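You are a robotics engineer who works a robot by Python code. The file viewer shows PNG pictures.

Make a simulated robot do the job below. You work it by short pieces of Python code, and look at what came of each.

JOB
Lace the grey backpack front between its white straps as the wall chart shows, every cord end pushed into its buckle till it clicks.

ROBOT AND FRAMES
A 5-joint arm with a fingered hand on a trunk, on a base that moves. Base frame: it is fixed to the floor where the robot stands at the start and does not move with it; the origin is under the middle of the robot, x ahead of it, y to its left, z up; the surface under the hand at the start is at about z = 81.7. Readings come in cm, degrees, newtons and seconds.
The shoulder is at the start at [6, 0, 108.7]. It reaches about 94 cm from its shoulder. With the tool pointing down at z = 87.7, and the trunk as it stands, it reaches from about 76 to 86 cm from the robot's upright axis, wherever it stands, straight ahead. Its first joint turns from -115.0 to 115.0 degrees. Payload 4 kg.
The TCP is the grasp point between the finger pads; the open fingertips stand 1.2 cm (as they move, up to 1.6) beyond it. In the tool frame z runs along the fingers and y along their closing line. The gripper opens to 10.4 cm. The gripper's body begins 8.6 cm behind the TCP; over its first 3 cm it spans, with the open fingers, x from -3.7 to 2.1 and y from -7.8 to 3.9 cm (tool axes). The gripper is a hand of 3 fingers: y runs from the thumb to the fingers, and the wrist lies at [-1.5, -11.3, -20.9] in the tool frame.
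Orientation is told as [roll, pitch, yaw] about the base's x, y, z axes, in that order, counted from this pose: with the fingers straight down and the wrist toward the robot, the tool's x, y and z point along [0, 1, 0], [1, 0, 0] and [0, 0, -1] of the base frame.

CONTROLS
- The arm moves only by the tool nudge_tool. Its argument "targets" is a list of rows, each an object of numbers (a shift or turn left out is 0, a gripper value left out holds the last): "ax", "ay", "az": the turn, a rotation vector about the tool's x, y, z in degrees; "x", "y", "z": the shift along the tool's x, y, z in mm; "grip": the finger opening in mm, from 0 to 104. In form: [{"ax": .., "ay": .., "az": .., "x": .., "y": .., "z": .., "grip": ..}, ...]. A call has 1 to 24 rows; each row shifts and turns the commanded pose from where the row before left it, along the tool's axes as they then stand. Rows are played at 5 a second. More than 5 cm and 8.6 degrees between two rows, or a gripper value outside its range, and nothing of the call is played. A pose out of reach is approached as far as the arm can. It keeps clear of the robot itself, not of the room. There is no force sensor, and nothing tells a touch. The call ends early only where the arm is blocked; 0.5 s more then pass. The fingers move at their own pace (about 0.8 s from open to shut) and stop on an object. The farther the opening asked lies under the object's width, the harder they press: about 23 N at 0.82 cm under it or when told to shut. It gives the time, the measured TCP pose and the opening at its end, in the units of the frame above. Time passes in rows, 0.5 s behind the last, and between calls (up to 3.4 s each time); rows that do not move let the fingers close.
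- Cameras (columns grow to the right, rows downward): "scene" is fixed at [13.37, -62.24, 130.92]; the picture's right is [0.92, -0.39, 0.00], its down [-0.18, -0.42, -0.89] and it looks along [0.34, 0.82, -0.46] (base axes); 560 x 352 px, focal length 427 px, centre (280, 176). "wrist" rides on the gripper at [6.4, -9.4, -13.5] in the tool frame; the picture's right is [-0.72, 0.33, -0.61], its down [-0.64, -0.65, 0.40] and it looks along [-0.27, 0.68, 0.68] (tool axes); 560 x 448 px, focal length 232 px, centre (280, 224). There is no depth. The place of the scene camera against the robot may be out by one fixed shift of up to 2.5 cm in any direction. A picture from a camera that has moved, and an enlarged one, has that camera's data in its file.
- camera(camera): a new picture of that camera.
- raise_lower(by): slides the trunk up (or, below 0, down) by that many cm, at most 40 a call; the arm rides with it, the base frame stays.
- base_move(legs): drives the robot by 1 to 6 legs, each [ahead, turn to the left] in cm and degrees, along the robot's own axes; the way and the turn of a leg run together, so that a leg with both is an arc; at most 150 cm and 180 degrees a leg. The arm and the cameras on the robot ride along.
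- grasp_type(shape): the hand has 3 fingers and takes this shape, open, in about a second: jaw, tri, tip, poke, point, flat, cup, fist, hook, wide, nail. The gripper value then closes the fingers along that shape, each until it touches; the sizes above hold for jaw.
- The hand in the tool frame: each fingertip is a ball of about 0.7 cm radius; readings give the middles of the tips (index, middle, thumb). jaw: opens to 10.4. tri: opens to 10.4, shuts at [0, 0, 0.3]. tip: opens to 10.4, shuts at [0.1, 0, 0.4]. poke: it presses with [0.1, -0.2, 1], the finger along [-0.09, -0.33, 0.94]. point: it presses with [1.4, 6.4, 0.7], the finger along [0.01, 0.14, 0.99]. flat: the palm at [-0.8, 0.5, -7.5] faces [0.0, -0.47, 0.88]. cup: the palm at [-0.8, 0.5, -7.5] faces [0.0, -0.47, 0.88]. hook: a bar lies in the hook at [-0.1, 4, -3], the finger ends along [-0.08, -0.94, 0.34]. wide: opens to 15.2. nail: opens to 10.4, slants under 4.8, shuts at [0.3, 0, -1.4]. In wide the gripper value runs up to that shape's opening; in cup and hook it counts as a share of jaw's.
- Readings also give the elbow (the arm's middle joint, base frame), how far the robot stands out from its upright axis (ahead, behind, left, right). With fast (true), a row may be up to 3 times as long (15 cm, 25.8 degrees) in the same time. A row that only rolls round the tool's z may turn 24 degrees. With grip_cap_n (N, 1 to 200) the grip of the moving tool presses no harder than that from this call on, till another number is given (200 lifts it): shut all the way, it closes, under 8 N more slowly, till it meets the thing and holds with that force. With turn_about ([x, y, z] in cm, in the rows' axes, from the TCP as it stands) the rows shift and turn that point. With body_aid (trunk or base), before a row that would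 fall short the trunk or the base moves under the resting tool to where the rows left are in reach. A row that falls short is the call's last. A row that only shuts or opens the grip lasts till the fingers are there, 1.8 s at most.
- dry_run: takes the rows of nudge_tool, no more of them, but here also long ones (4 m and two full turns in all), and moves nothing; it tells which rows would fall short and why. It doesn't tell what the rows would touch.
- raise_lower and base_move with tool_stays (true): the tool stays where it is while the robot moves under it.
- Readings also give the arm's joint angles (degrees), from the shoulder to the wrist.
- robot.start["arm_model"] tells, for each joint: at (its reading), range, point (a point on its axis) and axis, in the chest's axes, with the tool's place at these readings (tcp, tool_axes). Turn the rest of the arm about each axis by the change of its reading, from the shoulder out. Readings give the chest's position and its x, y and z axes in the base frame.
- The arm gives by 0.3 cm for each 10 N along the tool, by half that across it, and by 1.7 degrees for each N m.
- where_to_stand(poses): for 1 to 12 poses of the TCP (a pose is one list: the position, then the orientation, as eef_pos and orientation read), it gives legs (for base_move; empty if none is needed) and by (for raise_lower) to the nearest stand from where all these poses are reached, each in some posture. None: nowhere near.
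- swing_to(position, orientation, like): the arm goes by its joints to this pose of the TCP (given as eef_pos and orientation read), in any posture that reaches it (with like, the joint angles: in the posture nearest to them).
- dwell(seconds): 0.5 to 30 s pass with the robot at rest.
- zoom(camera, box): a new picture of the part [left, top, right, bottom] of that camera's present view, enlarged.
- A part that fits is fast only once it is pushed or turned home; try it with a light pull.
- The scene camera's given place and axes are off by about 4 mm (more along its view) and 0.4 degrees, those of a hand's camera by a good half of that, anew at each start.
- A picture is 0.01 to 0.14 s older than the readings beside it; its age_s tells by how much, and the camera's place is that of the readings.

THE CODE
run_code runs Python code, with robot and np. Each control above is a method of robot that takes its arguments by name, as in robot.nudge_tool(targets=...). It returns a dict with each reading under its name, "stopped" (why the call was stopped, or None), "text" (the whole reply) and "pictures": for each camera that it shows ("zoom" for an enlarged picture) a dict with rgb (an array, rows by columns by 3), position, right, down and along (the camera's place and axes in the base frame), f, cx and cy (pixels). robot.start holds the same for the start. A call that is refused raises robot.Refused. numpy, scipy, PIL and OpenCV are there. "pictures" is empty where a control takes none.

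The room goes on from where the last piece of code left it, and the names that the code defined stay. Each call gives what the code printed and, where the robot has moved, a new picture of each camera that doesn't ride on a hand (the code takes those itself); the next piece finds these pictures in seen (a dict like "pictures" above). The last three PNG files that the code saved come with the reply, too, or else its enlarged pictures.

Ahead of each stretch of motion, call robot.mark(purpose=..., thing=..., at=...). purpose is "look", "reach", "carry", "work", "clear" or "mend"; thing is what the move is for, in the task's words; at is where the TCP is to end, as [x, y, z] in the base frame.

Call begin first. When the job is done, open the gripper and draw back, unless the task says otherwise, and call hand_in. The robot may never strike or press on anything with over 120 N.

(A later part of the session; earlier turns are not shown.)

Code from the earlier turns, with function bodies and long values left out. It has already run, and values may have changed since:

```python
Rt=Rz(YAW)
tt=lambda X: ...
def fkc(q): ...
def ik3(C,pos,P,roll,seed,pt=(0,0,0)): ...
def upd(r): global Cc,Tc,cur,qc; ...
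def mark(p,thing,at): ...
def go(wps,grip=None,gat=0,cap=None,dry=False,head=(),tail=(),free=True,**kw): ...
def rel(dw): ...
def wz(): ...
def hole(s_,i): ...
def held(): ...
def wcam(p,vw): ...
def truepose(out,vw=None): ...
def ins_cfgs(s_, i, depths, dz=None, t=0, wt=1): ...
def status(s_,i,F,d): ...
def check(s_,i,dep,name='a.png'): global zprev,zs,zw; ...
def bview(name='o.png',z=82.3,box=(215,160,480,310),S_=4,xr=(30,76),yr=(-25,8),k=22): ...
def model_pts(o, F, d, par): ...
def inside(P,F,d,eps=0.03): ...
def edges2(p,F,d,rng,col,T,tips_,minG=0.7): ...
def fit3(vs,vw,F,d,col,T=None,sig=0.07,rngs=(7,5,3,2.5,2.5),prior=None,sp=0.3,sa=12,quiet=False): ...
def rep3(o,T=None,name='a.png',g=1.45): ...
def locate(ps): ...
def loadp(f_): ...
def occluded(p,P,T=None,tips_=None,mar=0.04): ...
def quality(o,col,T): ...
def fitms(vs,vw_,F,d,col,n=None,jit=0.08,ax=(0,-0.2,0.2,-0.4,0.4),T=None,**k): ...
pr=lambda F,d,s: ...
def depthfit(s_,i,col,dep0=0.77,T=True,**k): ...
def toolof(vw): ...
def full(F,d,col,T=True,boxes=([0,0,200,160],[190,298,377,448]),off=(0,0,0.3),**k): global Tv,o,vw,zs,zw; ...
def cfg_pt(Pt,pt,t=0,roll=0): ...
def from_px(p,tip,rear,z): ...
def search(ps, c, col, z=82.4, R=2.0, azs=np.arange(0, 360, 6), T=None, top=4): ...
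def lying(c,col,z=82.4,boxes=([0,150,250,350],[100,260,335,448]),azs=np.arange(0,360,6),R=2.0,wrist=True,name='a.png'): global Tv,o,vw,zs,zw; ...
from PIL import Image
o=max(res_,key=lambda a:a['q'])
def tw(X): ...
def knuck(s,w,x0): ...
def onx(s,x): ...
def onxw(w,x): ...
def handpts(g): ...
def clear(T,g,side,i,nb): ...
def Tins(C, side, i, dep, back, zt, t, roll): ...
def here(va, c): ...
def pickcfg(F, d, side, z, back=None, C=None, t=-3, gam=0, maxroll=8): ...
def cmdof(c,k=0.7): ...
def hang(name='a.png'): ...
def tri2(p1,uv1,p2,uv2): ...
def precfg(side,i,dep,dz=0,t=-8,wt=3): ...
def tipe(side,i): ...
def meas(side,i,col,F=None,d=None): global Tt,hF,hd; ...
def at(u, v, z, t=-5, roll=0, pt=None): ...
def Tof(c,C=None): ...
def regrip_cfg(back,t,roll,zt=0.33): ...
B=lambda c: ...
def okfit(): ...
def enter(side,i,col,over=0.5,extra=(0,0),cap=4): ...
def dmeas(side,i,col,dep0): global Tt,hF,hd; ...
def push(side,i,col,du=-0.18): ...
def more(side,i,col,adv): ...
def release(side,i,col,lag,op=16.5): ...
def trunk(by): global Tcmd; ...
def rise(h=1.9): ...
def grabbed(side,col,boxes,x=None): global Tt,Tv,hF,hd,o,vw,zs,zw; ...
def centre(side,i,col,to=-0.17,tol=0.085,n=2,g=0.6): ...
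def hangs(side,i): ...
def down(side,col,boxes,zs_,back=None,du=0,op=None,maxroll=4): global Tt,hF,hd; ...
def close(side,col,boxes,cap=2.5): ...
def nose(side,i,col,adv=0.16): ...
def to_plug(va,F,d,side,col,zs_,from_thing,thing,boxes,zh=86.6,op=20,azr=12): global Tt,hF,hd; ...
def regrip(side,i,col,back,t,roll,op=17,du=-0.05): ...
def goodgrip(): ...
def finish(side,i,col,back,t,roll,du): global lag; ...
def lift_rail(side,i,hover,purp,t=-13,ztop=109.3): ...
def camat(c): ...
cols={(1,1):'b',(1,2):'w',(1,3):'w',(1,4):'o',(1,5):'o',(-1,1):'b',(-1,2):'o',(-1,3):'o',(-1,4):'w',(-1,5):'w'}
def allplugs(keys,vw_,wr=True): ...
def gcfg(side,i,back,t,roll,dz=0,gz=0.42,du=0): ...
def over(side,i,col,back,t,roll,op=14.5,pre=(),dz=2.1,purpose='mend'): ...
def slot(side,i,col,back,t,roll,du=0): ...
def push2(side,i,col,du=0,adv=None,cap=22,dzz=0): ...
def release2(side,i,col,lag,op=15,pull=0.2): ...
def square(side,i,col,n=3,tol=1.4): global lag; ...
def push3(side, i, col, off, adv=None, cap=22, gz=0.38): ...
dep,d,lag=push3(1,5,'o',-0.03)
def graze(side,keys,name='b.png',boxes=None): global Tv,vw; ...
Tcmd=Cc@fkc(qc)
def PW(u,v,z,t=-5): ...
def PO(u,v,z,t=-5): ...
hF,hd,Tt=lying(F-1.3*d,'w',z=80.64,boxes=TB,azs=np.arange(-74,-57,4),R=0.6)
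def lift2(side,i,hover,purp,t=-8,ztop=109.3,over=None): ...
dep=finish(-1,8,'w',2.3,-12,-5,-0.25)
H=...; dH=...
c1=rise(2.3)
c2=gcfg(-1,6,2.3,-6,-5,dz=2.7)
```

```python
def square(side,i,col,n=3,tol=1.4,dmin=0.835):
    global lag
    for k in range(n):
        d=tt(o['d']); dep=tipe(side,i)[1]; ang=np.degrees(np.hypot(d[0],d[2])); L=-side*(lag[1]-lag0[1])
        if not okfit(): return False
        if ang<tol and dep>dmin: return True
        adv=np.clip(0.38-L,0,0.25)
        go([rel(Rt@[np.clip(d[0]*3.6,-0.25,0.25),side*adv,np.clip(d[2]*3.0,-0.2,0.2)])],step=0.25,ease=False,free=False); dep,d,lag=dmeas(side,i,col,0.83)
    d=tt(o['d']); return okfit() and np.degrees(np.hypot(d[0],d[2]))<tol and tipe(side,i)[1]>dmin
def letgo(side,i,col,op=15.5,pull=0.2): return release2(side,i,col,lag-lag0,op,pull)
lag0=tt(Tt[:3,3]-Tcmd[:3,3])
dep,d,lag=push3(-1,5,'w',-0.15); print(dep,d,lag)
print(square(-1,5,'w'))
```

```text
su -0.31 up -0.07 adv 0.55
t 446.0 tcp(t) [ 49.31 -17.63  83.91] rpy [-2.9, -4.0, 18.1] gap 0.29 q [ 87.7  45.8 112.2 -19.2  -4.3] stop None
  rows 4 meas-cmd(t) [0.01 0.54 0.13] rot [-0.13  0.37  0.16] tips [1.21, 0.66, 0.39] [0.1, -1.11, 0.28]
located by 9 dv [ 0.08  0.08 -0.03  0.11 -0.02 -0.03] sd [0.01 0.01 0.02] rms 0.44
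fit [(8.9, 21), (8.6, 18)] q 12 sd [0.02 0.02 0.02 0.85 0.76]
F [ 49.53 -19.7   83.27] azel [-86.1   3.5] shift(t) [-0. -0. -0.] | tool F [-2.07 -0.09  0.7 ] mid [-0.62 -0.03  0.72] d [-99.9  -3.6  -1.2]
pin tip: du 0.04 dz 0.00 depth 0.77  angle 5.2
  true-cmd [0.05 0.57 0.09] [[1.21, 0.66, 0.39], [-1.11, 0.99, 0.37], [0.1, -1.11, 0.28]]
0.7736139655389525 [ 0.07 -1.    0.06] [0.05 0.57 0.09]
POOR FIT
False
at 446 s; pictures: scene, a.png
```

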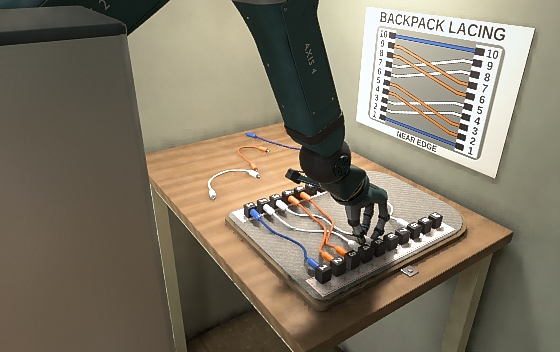

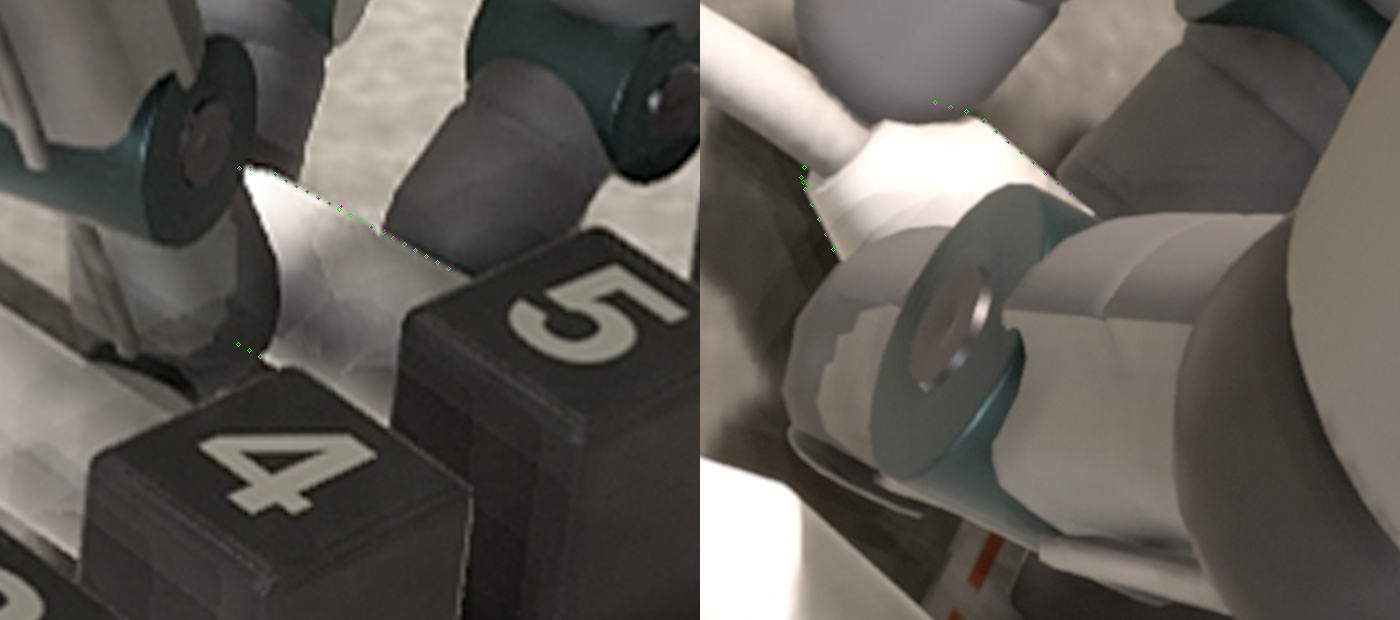

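```python
c=gcfg(-1,5,2.2,-4,-5,gz=0.12,du=0.0); c[:3]-=Rt@lag0
go([c],step=0.35,ease=False,free=False,head=[dict(grip=16)]); print(dmeas(-1,5,'w',0.78))
```

```text
t 447.6 tcp(t) [ 49.33 -17.69  83.42] rpy [-3.0, -3.9, 18.3] gap 1.54 q [ 87.6  46.5 111.6 -19.1  -4.6] stop None
  rows 3 meas-cmd(t) [-0.14  0.12 -0.1 ] rot [-0.03  0.32  0.12] tips [0.63, 1.54, 0.32] [-0.06, -1.58, 0.3]
located by 7 dv [-0.04 -0.   -0.08  0.02  0.01  0.06] sd [0.01 0.01 0.02] rms 0.35
fit [(13.3, 23), (27.5, 48)] q 30 sd [0.02 0.02 0.02 0.59 0.63]
F [ 49.57 -19.73  83.29] azel [-88.3   3. ] shift(t) [-0.01 -0.01 -0.01] | tool F [-2.08 -0.17  0.31] mid [-0.63 -0.05  0.31] d [-99.7  -8.   -0.5]
pin tip: du 0.05 dz 0.01 depth 0.81  angle 3.5
  true-cmd [ 0.03  0.17 -0.03] [[0.63, 1.54, 0.32], [-1.15, 1.62, 0.36], [-0.06, -1.58, 0.3]]
(np.float64(0.8091276804736378), array([ 0.03, -1.  ,  0.05]), array([ 0.03,  0.17, -0.03]))
at 448 s; pictures: scene, a.png
```

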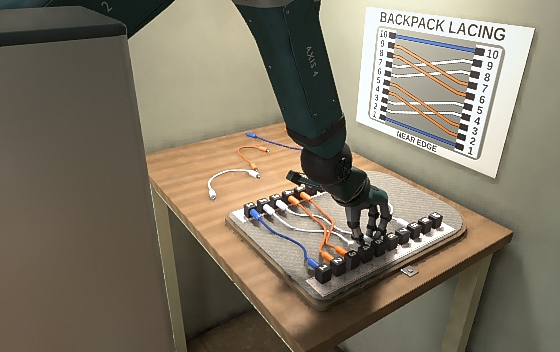

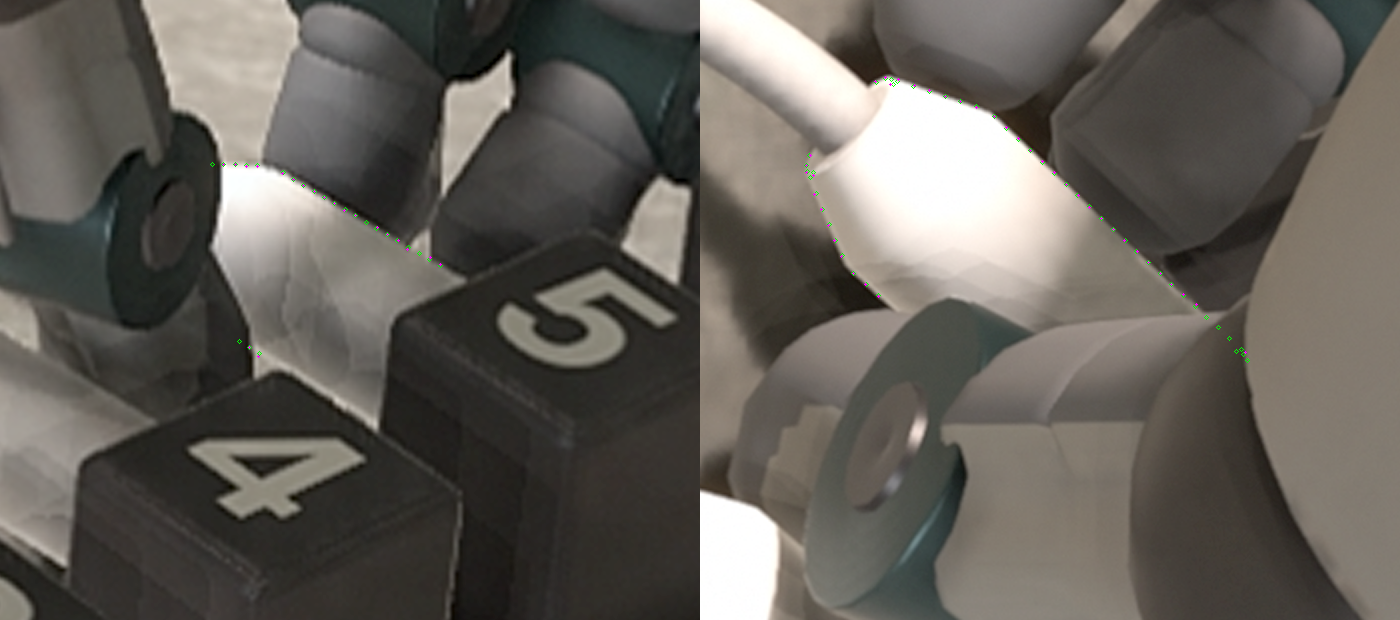

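```python
def push4(side,i,col,su,up,adv=0.5):
    global lag0,lag
    lag0=tt(Tt[:3,3]-Tcmd[:3,3])
    go([rel(Rt@[su,side*adv*0.4,up]),rel(Rt@[su,side*adv,up])],step=0.25,ease=False,free=False,head=[dict(grip=0)],cap=22)
    dep,d,lag=dmeas(side,i,col,0.82); return dep
push4(-1,5,'w',-0.02,0.13,0.47)
print(square(-1,5,'w'))
```

```text
t 449.1 tcp(t) [ 49.46 -17.88  83.52] rpy [-3.0, -4.0, 17.9] gap 0.52 q [ 87.9  46.4 111.6 -19.   -4.5] stop None
  rows 4 meas-cmd(t) [ 0.01  0.42 -0.13] rot [-0.13  0.26  0.09] tips [0.44, 1.03, 0.51] [0.23, -1.13, 0.29]
located by 8 dv [-0.01  0.13 -0.06 -0.02 -0.05 -0.  ] sd [0.01 0.01 0.02] rms 0.47
fit [(9.9, 21), (23.1, 33)] q 25 sd [0.03 0.02 0.02 0.78 0.83]
F [ 49.57 -19.76  83.34] azel [-89.4  -1.3] shift(t) [-0.01  0.   -0.01] | tool F [-1.89 -0.19  0.28] mid [-0.45 -0.04  0.18] d [-99.3  -9.9   6.8]
pin tip: du 0.03 dz -0.00 depth 0.84  angle 1.4
  true-cmd [ 0.1   0.44 -0.12] [[0.44, 1.03, 0.51], [-0.97, 1.0, 0.39], [0.23, -1.13, 0.29]]
t 449.8 tcp(t) [ 49.48 -17.94  83.4 ] rpy [-3.0, -3.9, 17.9] gap 0.43 q [ 88.1  46.3 111.7 -19.1  -4.6] stop None
  rows 1 meas-cmd(t) [-0.01  0.45 -0.18] rot [-0.04  0.31 -0.05] tips [0.63, 1.01, 0.49] [0.31, -1.08, 0.28]
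located by 7 dv [ 0.08  0.07 -0.02  0.06  0.01  0.02] sd [0.01 0.01 0.02] rms 0.40
fit [(9.5, 18), (23.8, 33)] q 26 sd [0.03 0.02 0.02 0.73 0.81]
F [ 49.57 -19.76  83.34] azel [-89.1  -0.7] shift(t) [-0.01 -0.   -0.01] | tool F [-1.74 -0.13  0.3 ] mid [-0.3   0.    0.22] d [-99.4  -9.    6. ]
pin tip: du 0.03 dz 0.00 depth 0.84  angle 1.1
  true-cmd [ 0.02  0.38 -0.03] [[0.63, 1.01, 0.49], [-0.97, 1.0, 0.39], [0.31, -1.08, 0.28]]
True
at 450 s; pictures: scene, a.png
```

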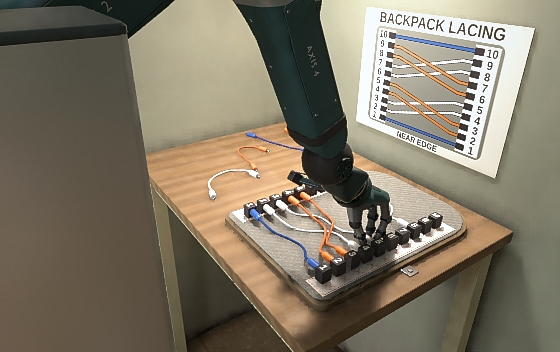

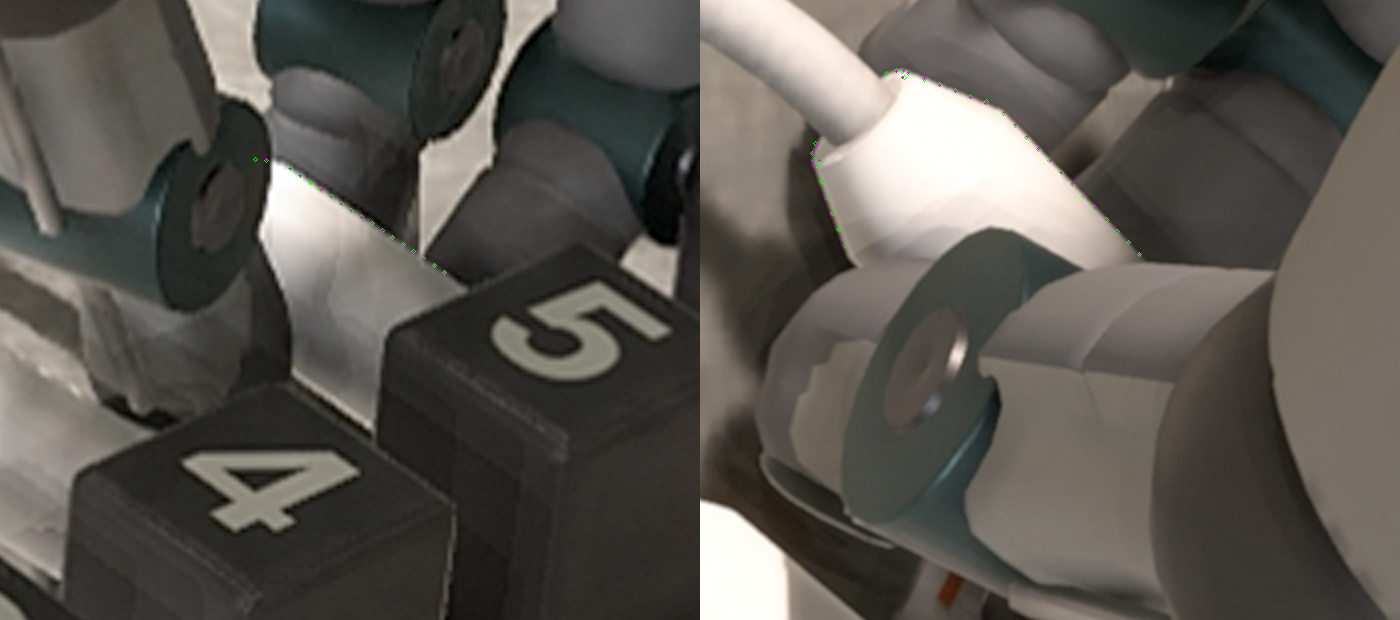

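```python
dep,d,lag=letgo(-1,5,'w',op=15.5,pull=0.25); print(dep,d); Image.open('a.png').save('b.png')
def slot2(side,i,col,back,t,roll,du=0,gz=0.15):
    d=tt(o['d']); c=cmdof(gcfg(side,i,back,t,roll,du=du-np.clip(d[0]*back,-0.1,0.1),gz=gz),0.9); cm=c.copy(); cm[:3]+=Rt@[-0.03,0,1.0]
    go([cm,c],step=0.7,free=False); return dmeas(side,i,col,0.8)
if dep>0.82 and np.hypot(d[0],d[2])<0.03:
    c1=rise(2.4); c1[:3]+=Rt@[0,0.25,0]
    print(over(-1,4,'w',2.2,-7,-5,op=15.5,pre=[c1]))
    if okfit(): print(slot2(-1,4,'w',2.2,-7,-5,du=0.03))
```

```text
t 451.7 tcp(t) [ 49.45 -17.96  83.51] rpy [-2.8, -3.9, 17.9] gap 1.51 q [ 87.9  46.5 111.5 -19.   -4.5] stop None
  rows 4 meas-cmd(t) [-0.02 -0.04 -0.07] rot [-0.02  0.49  0.41] tips [0.63, 1.49, 0.41] [0.07, -1.62, 0.26]
located by 8 dv [ 0.01  0.11 -0.03 -0.02 -0.01 -0.05] sd [0.01 0.01 0.02] rms 0.40
fit [(11.0, 24), (29.0, 49)] q 29 sd [0.02 0.02 0.02 0.63 0.71]
F [ 49.57 -19.76  83.33] azel [-88.9   0. ] shift(t) [-0.01 -0.   -0.01] | tool F [-1.85 -0.23  0.27] mid [-0.41 -0.1   0.21] d [-99.5  -8.7   4.5]
pin tip: du 0.03 dz 0.00 depth 0.84  angle 1.1
  true-cmd [ 0.11  0.04 -0.06] [[0.63, 1.49, 0.41], [-1.0, 1.51, 0.4], [0.07, -1.62, 0.26]]
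0.8438372239686242 [ 0.02 -1.    0.  ]
t 453.1 tcp(t) [ 46.19 -17.72  85.68] rpy [-3.3, -6.8, 18.8] gap 1.54 q [ 87.3  40.8 120.9 -25.6  -4.7] stop None
  rows 5 meas-cmd(t) [ 0.05 -0.14 -0.16] rot [0.07 0.18 0.15] tips [0.63, 1.49, 0.41] [0.07, -1.62, 0.26]
located by 9 dv [ 0.11  0.03 -0.04  0.09 -0.03 -0.03] sd [0.01 0.01 0.02] rms 0.46
fit [(13.1, 35), (18.7, 33)] q 22 sd [0.02 0.02 0.02 0.62 0.76]
F [ 46.36 -19.73  83.28] azel [-88.3   3.3] shift(t) [-0.01 -0.   -0.01] | tool F [-2.06 -0.43  2.51] mid [-0.61 -0.31  2.53] d [-99.6  -8.3  -1. ]
pin tip: du 0.03 dz -0.00 depth 0.80  angle 3.7
  true-cmd [ 0.1   0.06 -0.14] [[0.63, 1.49, 0.41], [-1.0, 1.51, 0.4], [0.07, -1.62, 0.26]]
(np.float64(0.8039937989836196), array([ 0.03, -1.  ,  0.06]), array([ 0.1 ,  0.06, -0.14]))
POOR FIT
at 453 s; pictures: scene, b.png, a.png
```

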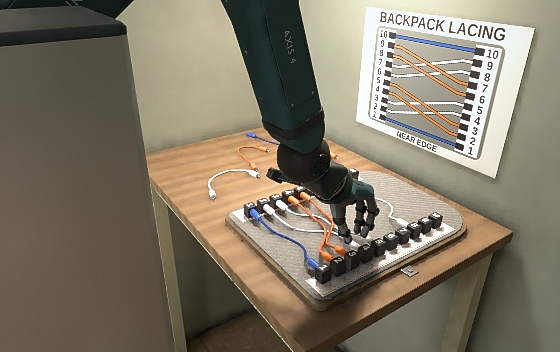

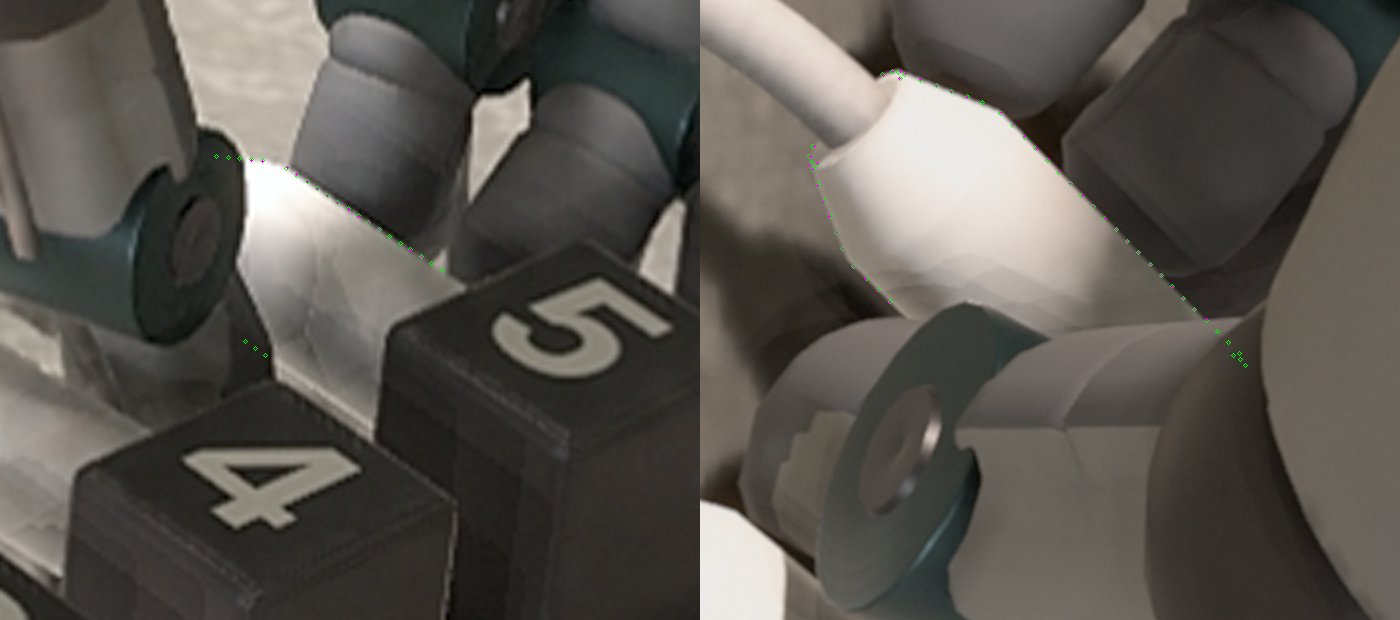

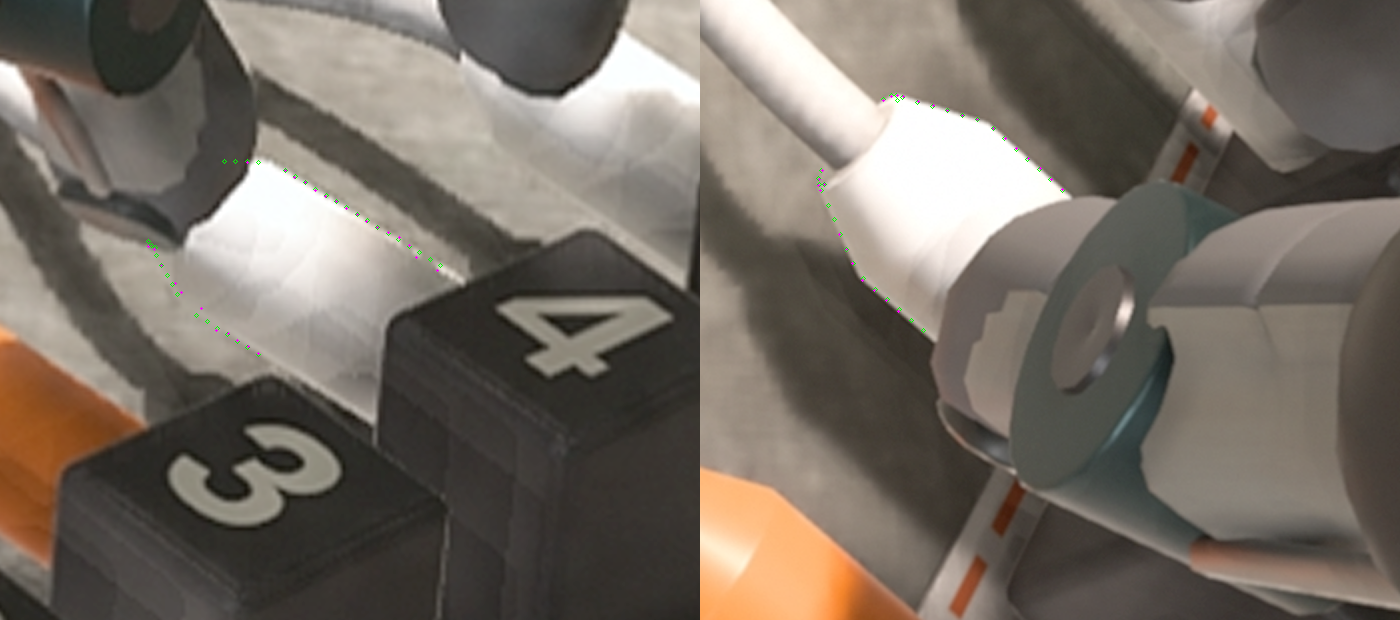

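```python
print(slot2(-1,4,'w',2.2,-7,-5,du=0.03,gz=0.18))
```

```text
t 454.5 tcp(t) [ 46.29 -17.57  83.65] rpy [-3.2, -6.8, 18.8] gap 1.57 q [ 87.3  44.1 119.8 -27.8  -4.7] stop None
  rows 5 meas-cmd(t) [0.08 0.08 0.02] rot [0.06 0.29 0.08] tips [0.63, 1.49, 0.41] [-0.04, -1.47, 0.28]
located by 8 dv [ 0.08  0.13 -0.13  0.01 -0.   -0.06] sd [0.01 0.01 0.02] rms 0.65
fit [(11.7, 24), (25.6, 39)] q 28 sd [0.02 0.02 0.02 0.59 0.62]
F [ 46.34 -19.7   83.28] azel [-87.7   2.5] shift(t) [-0.01  0.   -0.01] | tool F [-2.15 -0.22  0.52] mid [-0.7  -0.11  0.51] d [-99.7  -7.5   0.5]
pin tip: du 0.02 dz -0.01 depth 0.78  angle 3.4
  true-cmd [0.04 0.12 0.06] [[0.63, 1.49, 0.41], [-1.1, 1.39, 0.25], [-0.04, -1.47, 0.28]]
(np.float64(0.7788222277404133), array([ 0.04, -1.  ,  0.04]), array([0.04, 0.12, 0.06]))
at 454 s; pictures: scene, a.png
```

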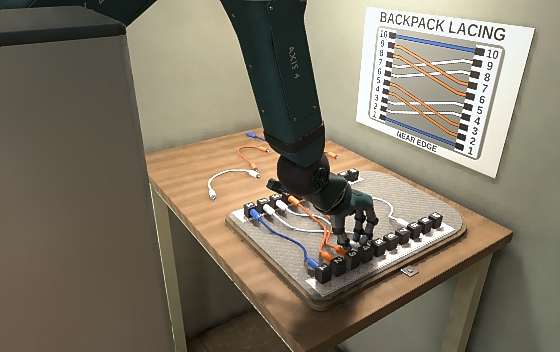

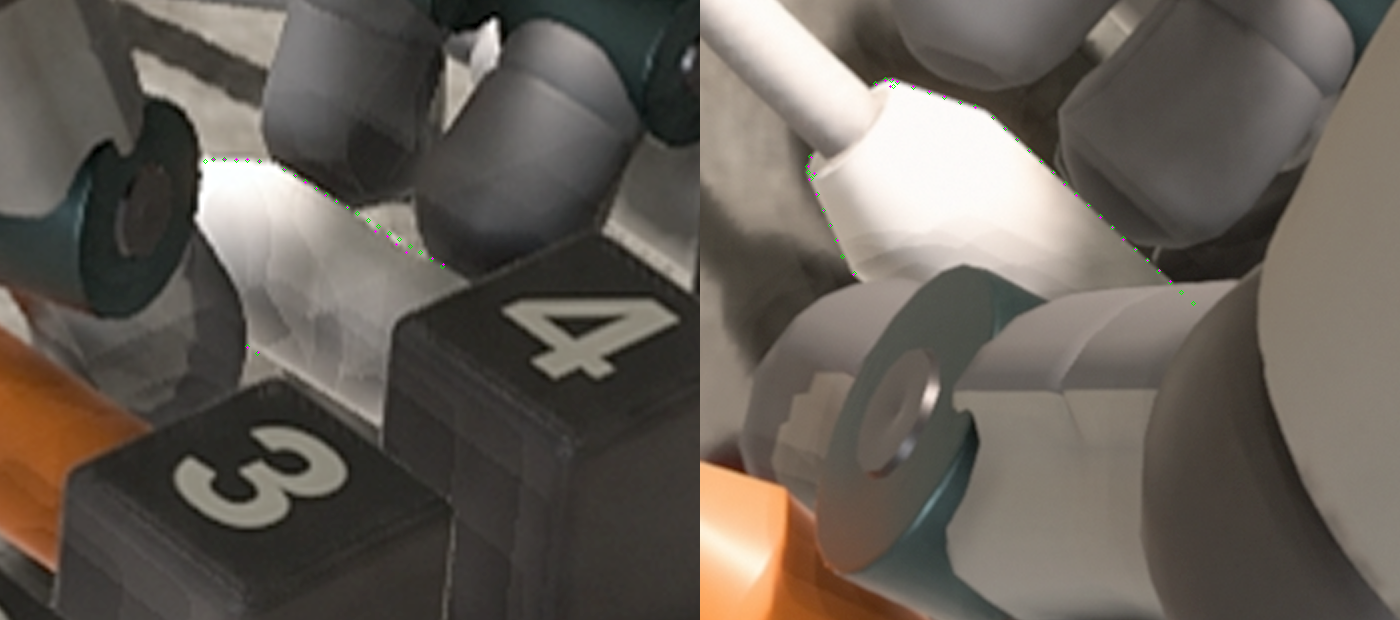

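```python
def push5(side,i,col,su,up,adv=0.5,gz=0.28):
    global lag0,lag
    lag0=tt(Tt[:3,3]-Tcmd[:3,3]); mid=hF-(1.5 if side>0 else 2.0)*hd; dz=-max(0,mid[2]-gz)
    if dz<-0.06:
        go([rel([0,0,dz])],step=0.15,ease=False,free=False,grip=13,cap=22,tail=[dict(grip=0)]); head=[]
    else: head=[dict(grip=0)]
    go([rel(Rt@[su,side*adv*0.4,up]),rel(Rt@[su,side*adv,up])],step=0.25,ease=False,free=False,head=head,cap=22)
    dep,d,lag=dmeas(side,i,col,0.82); return dep
push5(-1,4,'w',0.03,0.11,0.5)
print(square(-1,4,'w'))
```

```text
t 455.5 tcp(t) [ 46.23 -17.57  83.4 ] rpy [-3.3, -6.9, 18.9] gap 1.23 q [ 87.3  44.5 119.8 -28.3  -4.8] stop None
  rows 3 meas-cmd(t) [ 0.03  0.08 -0.01] rot [-0.05  0.2  -0.02] tips [0.5, 1.19, 0.31] [0.1, -0.95, 0.19]
t 456.4 tcp(t) [ 46.31 -17.66  83.37] rpy [-3.3, -7.0, 18.6] gap 1.17 q [ 87.5  44.4 119.8 -28.4  -4.6] stop None
  rows 3 meas-cmd(t) [ 0.07  0.49 -0.15] rot [-0.16  0.24 -0.25] tips [0.49, 1.37, 0.38] [0.22, -0.87, 0.04]
located by 8 dv [ 0.08  0.1  -0.02  0.05 -0.06 -0.07] sd [0.01 0.01 0.02] rms 0.47
fit [(19.9, 34), (14.9, 22)] q 26 sd [0.02 0.02 0.02 0.79 0.68]
F [ 46.42 -19.72  83.29] azel [-93.3   0.8] shift(t) [-0.01 -0.   -0.01] | tool F [-2.09 -0.15  0.35] mid [-0.66  0.1   0.32] d [-98.5 -17.1   2.3]
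pin tip: du 0.01 dz -0.02 depth 0.80  angle 3.4
  true-cmd [0.05 0.53 0.02] [[0.49, 1.37, 0.38], [-1.01, 1.19, 0.39], [0.22, -0.87, 0.04]]
t 456.9 tcp(t) [ 46.17 -17.58  83.4 ] rpy [-3.3, -7.1, 18.6] gap 1.16 q [ 87.5  44.3 120.2 -28.6  -4.7] stop None
  rows 1 meas-cmd(t) [ 0.14  0.56 -0.16] rot [-0.26  0.26 -0.26] tips [0.49, 1.37, 0.38] [0.1, -0.98, 0.08]
located by 8 dv [ 0.03  0.05 -0.02  0.08 -0.06 -0.05] sd [0.01 0.01 0.02] rms 0.38
fit [(18.7, 33), (20.1, 29)] q 30 sd [0.02 0.02 0.02 0.68 0.65]
F [ 46.4  -19.73  83.29] azel [-92.3   0.9] shift(t) [-0.01  0.   -0.01] | tool F [-2.09 -0.07  0.37] mid [-0.66  0.15  0.33] d [-98.8 -15.3   2.3]
pin tip: du 0.01 dz -0.02 depth 0.81  angle 2.5
  true-cmd [ 0.16  0.5  -0.02] [[0.49, 1.37, 0.38], [-1.01, 1.19, 0.34], [0.1, -0.98, 0.08]]
t 457.6 tcp(t) [ 46.07 -17.78  83.47] rpy [-3.3, -7.0, 18.6] gap 1.18 q [ 87.5  44.2 120.3 -28.7  -4.6] stop None
  rows 1 meas-cmd(t) [ 0.19  0.36 -0.13] rot [-0.16  0.26 -0.26] tips [0.51, 1.32, 0.24] [0.1, -0.98, 0.08]
located by 8 dv [ 0.01  0.   -0.01  0.02 -0.   -0.02] sd [0.01 0.01 0.02] rms 0.30
fit [(14.7, 26), (20.2, 29)] q 27 sd [0.02 0.02 0.02 0.66 0.62]
F [ 46.38 -19.75  83.3 ] azel [-90.7   0.8] shift(t) [-0.01  0.   -0.02] | tool F [-2.12  0.    0.39] mid [-0.69  0.18  0.35] d [-99.2 -12.5   2.9]
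pin tip: du 0.01 dz -0.01 depth 0.82  angle 1.0
  true-cmd [ 0.21  0.52 -0.04] [[0.51, 1.32, 0.24], [-1.01, 1.19, 0.34], [0.1, -0.98, 0.08]]
t 458.1 tcp(t) [ 45.93 -17.81  83.57] rpy [-3.3, -7.0, 18.6] gap 1.2 q [ 87.5  44.  120.4 -28.6  -4.7] stop None
  rows 1 meas-cmd(t) [ 0.09  0.33 -0.07] rot [-0.16  0.25 -0.25] tips [0.51, 1.32, 0.24] [0.1, -0.98, 0.08]
located by 8 dv [-0.1   0.04  0.05  0.07 -0.1  -0.06] sd [0.01 0.01 0.02] rms 0.44
fit [(17.0, 33), (20.2, 29)] q 28 sd [0.02 0.02 0.02 0.71 0.67]
F [ 46.37 -19.77  83.33] azel [-89.7  -0.5] shift(t) [-0.01  0.   -0.02] | tool F [-2.11  0.02  0.45] mid [-0.67  0.18  0.37] d [-99.2 -11.1   5.4]
pin tip: du 0.02 dz -0.01 depth 0.84  angle 0.6
  true-cmd [ 0.22  0.49 -0.  ] [[0.51, 1.32, 0.24], [-1.1, 1.26, 0.4], [0.1, -0.98, 0.08]]
True
at 458 s; pictures: scene, a.png
```

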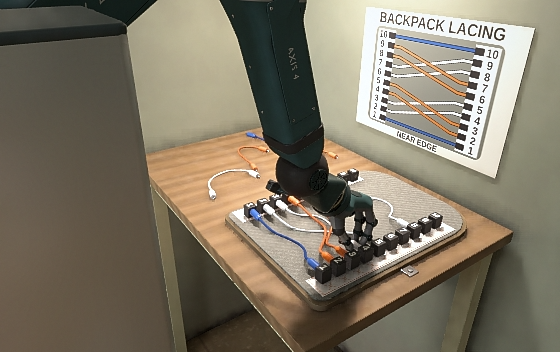

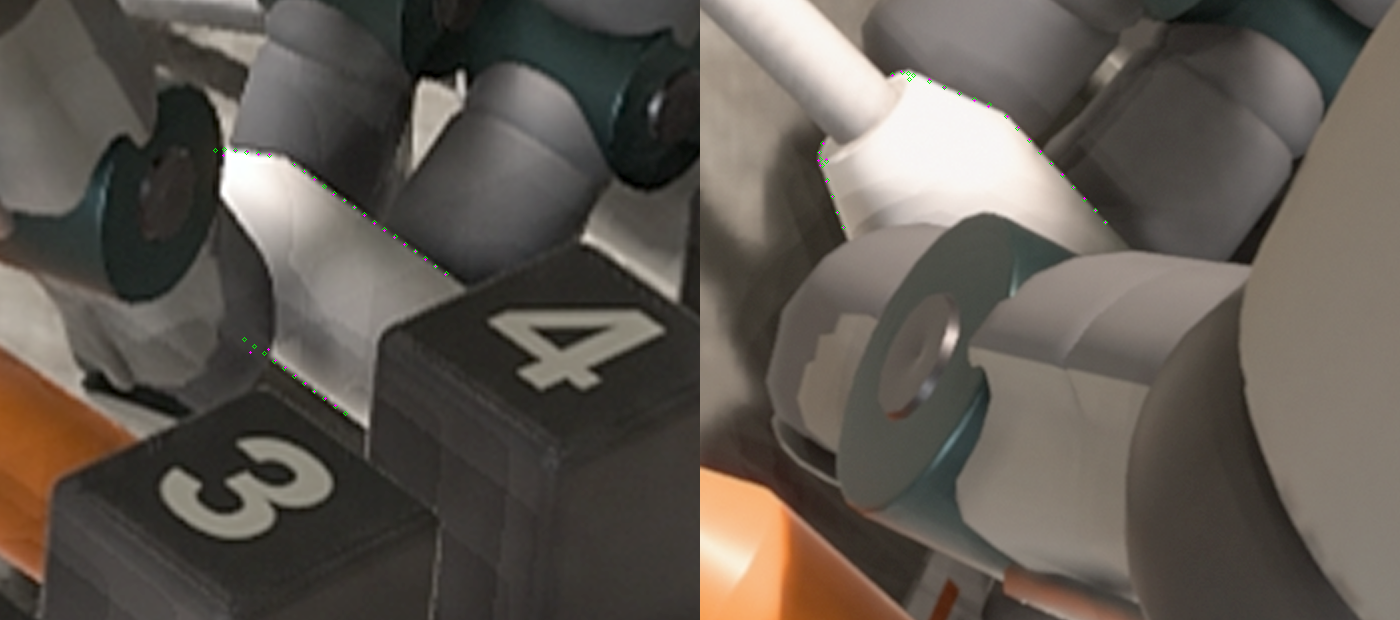

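```python
dep,d,lag=letgo(-1,4,'w',op=15,pull=0.22); print(dep,d); Image.open('a.png').save('b.png')
if dep>0.82 and np.hypot(d[0],d[2])<0.03:
    c1=rise(2.4); c1[:3]+=Rt@[0,0.2,0]
    print(over(-1,3,'o',2.25,-6.5,-5,op=15,pre=[c1]))
    if o['q']>18: print(slot2(-1,3,'o',2.25,-6.5,-5,du=0.03,gz=0.22))
```

```text
t 459.4 tcp(t) [ 45.95 -17.49  83.75] rpy [-3.1, -6.9, 18.6] gap 1.58 q [ 87.2  44.  120.3 -28.4  -4.5] stop None
  rows 4 meas-cmd(t) [-0.01  0.05  0.11] rot [-0.03  0.43  0.33] tips [0.52, 1.36, 0.31] [-0.06, -1.08, 0.2]
located by 8 dv [ 0.05  0.02 -0.06  0.04  0.01 -0.09] sd [0.01 0.01 0.02] rms 0.44
fit [(21.2, 36), (21.2, 31)] q 32 sd [0.02 0.02 0.02 0.63 0.59]
F [ 46.37 -19.76  83.32] azel [-89.6  -0.7] shift(t) [-0.01 -0.   -0.01] | tool F [-2.34 -0.    0.49] mid [-0.91  0.16  0.42] d [-99.2 -11.2   5.4]
pin tip: du 0.02 dz -0.02 depth 0.84  angle 0.8
  true-cmd [0.08 0.12 0.04] [[0.52, 1.36, 0.31], [-1.14, 1.36, 0.39], [-0.06, -1.08, 0.2]]
0.8394005217233319 [ 0.01 -1.   -0.01]
t 460.7 tcp(t) [ 42.83 -17.43  85.77] rpy [-3.1, -6.2, 19.2] gap 1.65 q [ 86.8  38.3 127.1 -28.8  -4.6] stop None
  rows 4 meas-cmd(t) [-0.13  0.11 -0.07] rot [0.17 0.35 0.08] tips [0.57, 1.43, 0.47] [-0.02, -1.56, 0.32]
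located by 9 dv [ 0.06  0.01 -0.12  0.09  0.06 -0.05] sd [0.01 0.01 0.02] rms 0.53
fit [(20.7, 46), (20.4, 31)] q 29 sd [0.02 0.02 0.02 0.59 0.64]
F [ 43.17 -19.73  83.28] azel [-89.    2.4] shift(t) [-0.01  0.   -0.01] | tool F [-2.3  -0.35  2.65] mid [-0.86 -0.2   2.64] d [-99.5 -10.5   0.4]
pin tip: du 0.03 dz -0.01 depth 0.81  angle 2.6
  true-cmd [-0.03  0.24 -0.03] [[0.57, 1.43, 0.47], [-1.14, 1.36, 0.39], [-0.02, -1.56, 0.32]]
(np.float64(0.8071807316448257), array([ 0.02, -1.  ,  0.04]), array([-0.03,  0.24, -0.03]))
t 462.2 tcp(t) [ 43.12 -17.46  83.63] rpy [-3.4, -6.5, 19.1] gap 1.63 q [ 87.1  42.3 125.5 -31.4  -4.9] stop None
  rows 5 meas-cmd(t) [-0.03  0.3   0.06] rot [-0.15  0.07 -0.08] tips [0.57, 1.43, 0.47] [-0.02, -1.56, 0.32]
located by 7 dv [ 0.03  0.07 -0.04  0.15 -0.02  0.03] sd [0.01 0.01 0.02] rms 0.59
fit [(17.0, 35), (21.8, 39)] q 28 sd [0.02 0.02 0.02 0.67 0.67]
F [ 43.17 -19.71  83.27] azel [-89.8   2.5] shift(t) [-0.01  0.   -0.01] | tool F [-2.18 -0.34  0.48] mid [-0.74 -0.17  0.48] d [-99.3 -11.7   0.2]
pin tip: du 0.02 dz -0.02 depth 0.79  angle 2.6
  true-cmd [0.04 0.27 0.08] [[0.57, 1.43, 0.47], [-1.1, 1.27, 0.36], [-0.02, -1.56, 0.32]]
(np.float64(0.7863205591804617), array([ 0.  , -1.  ,  0.04]), array([0.04, 0.27, 0.08]))
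at 462 s; pictures: scene, b.png, a.png
```

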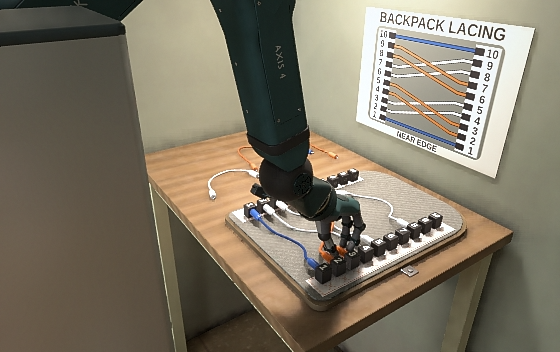

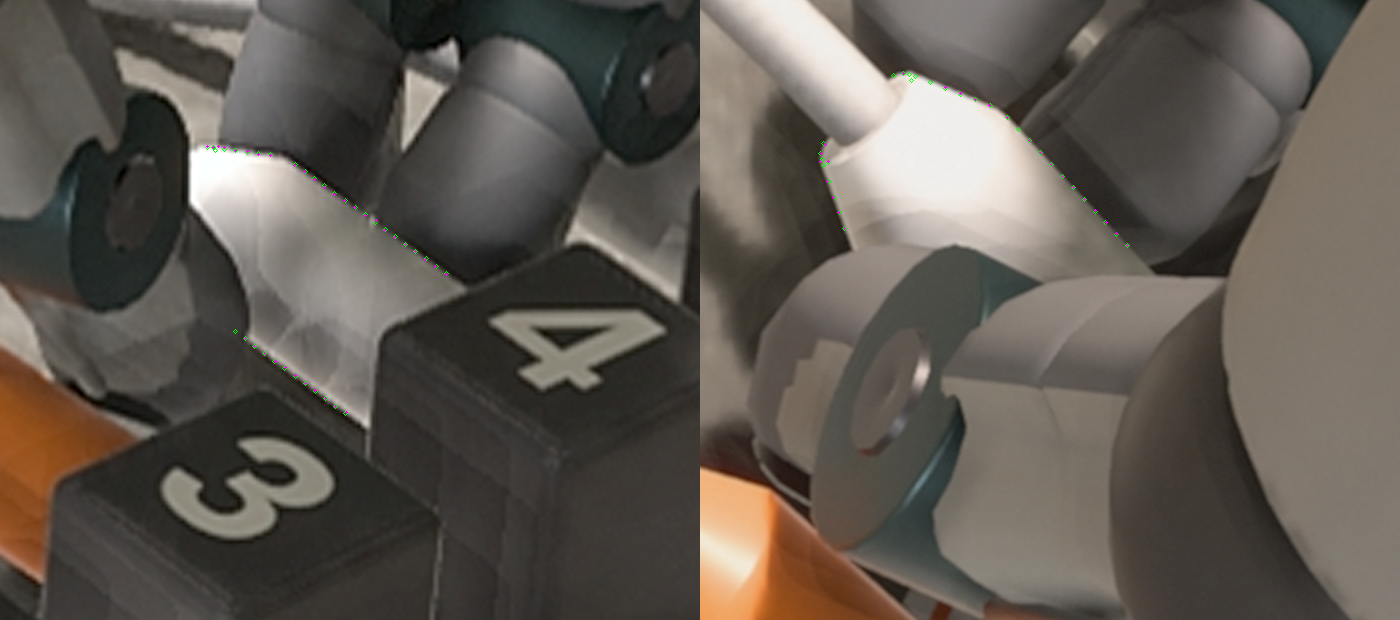

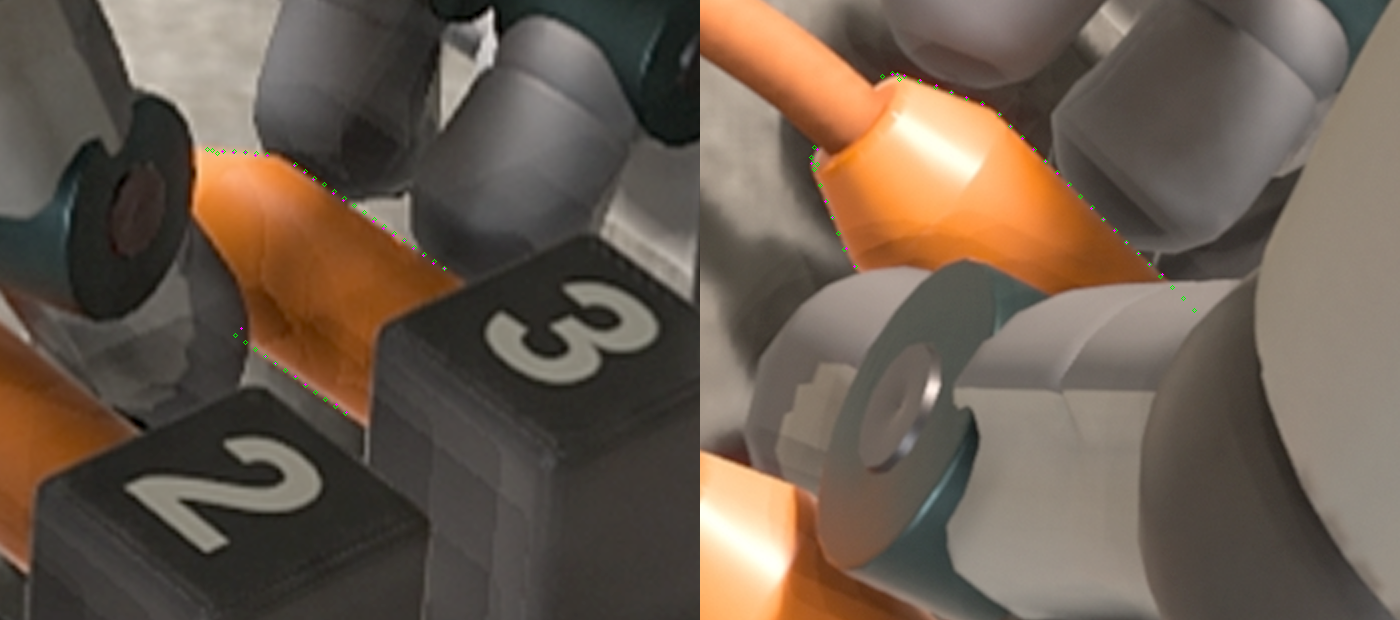

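```python
def letgo(side,i,col,op=15.5,pull=0.2):
    H,dH=hole(side,i); L=lag-lag0; e=tt(Tt[:3,3]+0.35*Tt[:3,2]-H)[0]-L[0]   # where the unloaded hand would stand
    go([rel(Rt@[L[0]*0.7,L[1]-side*pull,0])],step=0.35,ease=False,free=False,tail=[{},dict(grip=op,y=float(np.clip(-(e+L[0]*0.7)*10*0.8,-3,3)))])
    return dmeas(side,i,col,0.85)
push5(-1,3,'o',-0.17,0.13,0.5)
print(square(-1,3,'o',dmin=0.825))
```

```text
t 463.3 tcp(t) [ 43.12 -17.55  83.29] rpy [-3.4, -6.6, 19.1] gap 1.16 q [ 87.1  42.5 125.5 -31.7  -4.9] stop None
  rows 3 meas-cmd(t) [-0.02  0.21 -0.08] rot [-0.25  0.07 -0.08] tips [0.47, 1.21, 0.33] [0.1, -0.99, 0.15]
t 464.1 tcp(t) [ 43.05 -17.79  83.46] rpy [-3.2, -6.7, 18.5] gap 1.1 q [ 87.4  42.4 125.8 -32.   -4.6] stop None
  rows 3 meas-cmd(t) [ 0.07  0.47 -0.04] rot [-0.35  0.27 -0.04] tips [0.56, 1.21, 0.22] [0.21, -0.87, 0.22]
located by 7 dv [ 0.07  0.06 -0.08  0.09 -0.04 -0.08] sd [0.01 0.01 0.02] rms 0.62
fit [(17.9, 33), (11.7, 23)] q 21 sd [0.02 0.02 0.03 0.86 0.65]
F [ 43.21 -19.74  83.28] azel [-93.3   0.9] shift(t) [-0.01 -0.   -0.01] | tool F [-2.1  -0.19  0.37] mid [-0.67  0.06  0.34] d [-98.5 -17.2   1.9]
pin tip: du 0.01 dz -0.03 depth 0.82  angle 3.4
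  true-cmd [0.15 0.64 0.05] [[0.56, 1.21, 0.22], [-1.06, 1.11, 0.31], [0.21, -0.87, 0.22]]
POOR FIT
False
at 464 s; pictures: scene, a.png
```

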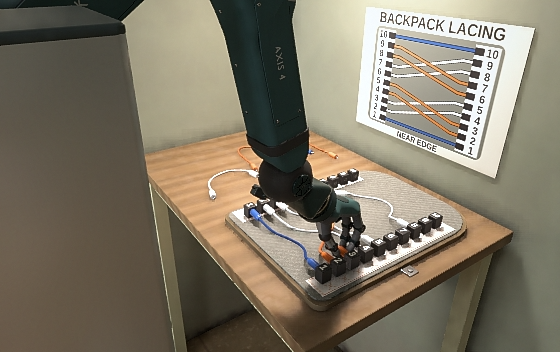

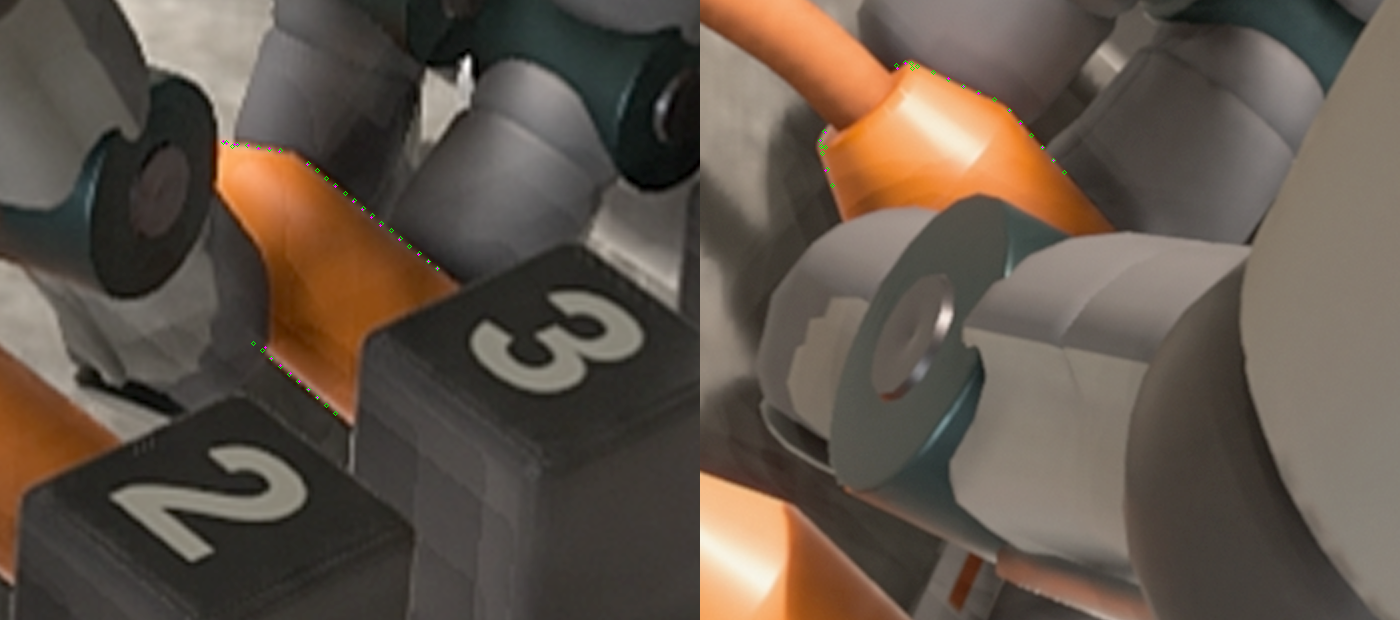

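```python
def okfit(th=17):
    ok=o['q']>th
    if not ok: print('POOR FIT')
    return ok
go([rel(Rt@[-0.33,-0.03,0.06])],step=0.2,ease=False,free=False); dep,d,lag=dmeas(-1,3,'o',0.83)
print(square(-1,3,'o',dmin=0.825))
```

```text
t 464.9 tcp(t) [ 42.89 -17.67  83.58] rpy [-3.2, -6.8, 18.5] gap 1.1 q [ 87.4  42.3 126.2 -32.3  -4.5] stop None
  rows 2 meas-cmd(t) [0.25 0.59 0.02] rot [-0.45  0.34 -0.09] tips [0.56, 1.21, 0.22] [0.21, -0.87, 0.22]
located by 7 dv [-0.01 -0.02 -0.05  0.07 -0.03 -0.03] sd [0.01 0.01 0.02] rms 0.44
fit [(18.1, 34), (14.1, 26)] q 23 sd [0.02 0.02 0.02 0.76 0.6 ]
F [ 43.19 -19.74  83.29] azel [-91.5   0.7] shift(t) [-0.01 -0.   -0.01] | tool F [-2.09 -0.08  0.39] mid [-0.65  0.12  0.35] d [-99.  -14.1   2.8]
pin tip: du 0.01 dz -0.02 depth 0.82  angle 1.7
  true-cmd [0.35 0.62 0.01] [[0.56, 1.21, 0.22], [-1.06, 1.11, 0.31], [0.21, -0.87, 0.22]]
t 465.3 tcp(t) [ 42.92 -17.79  83.61] rpy [-3.3, -6.8, 18.5] gap 1.04 q [ 87.4  42.1 126.3 -32.3  -4.6] stop None
  rows 1 meas-cmd(t) [0.37 0.51 0.01] rot [-0.45  0.24 -0.12] tips [0.56, 1.21, 0.22] [0.21, -0.87, 0.22]
located by 7 dv [ 0.02  0.06 -0.01  0.08 -0.06 -0.04] sd [0.01 0.01 0.02] rms 0.49
fit [(16.7, 34), (15.1, 26)] q 23 sd [0.02 0.02 0.02 0.78 0.65]
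F [ 43.17 -19.75  83.31] azel [-90.4  -0.7] shift(t) [-0.02 -0.   -0.02] | tool F [-2.07 -0.05  0.44] mid [-0.63  0.13  0.37] d [-99.1 -12.5   5.5]
pin tip: du 0.01 dz -0.02 depth 0.83  angle 0.8
  true-cmd [0.39 0.62 0.05] [[0.56, 1.21, 0.22], [-1.1, 1.12, 0.46], [0.21, -0.87, 0.22]]
True
at 465 s; pictures: scene, a.png
```

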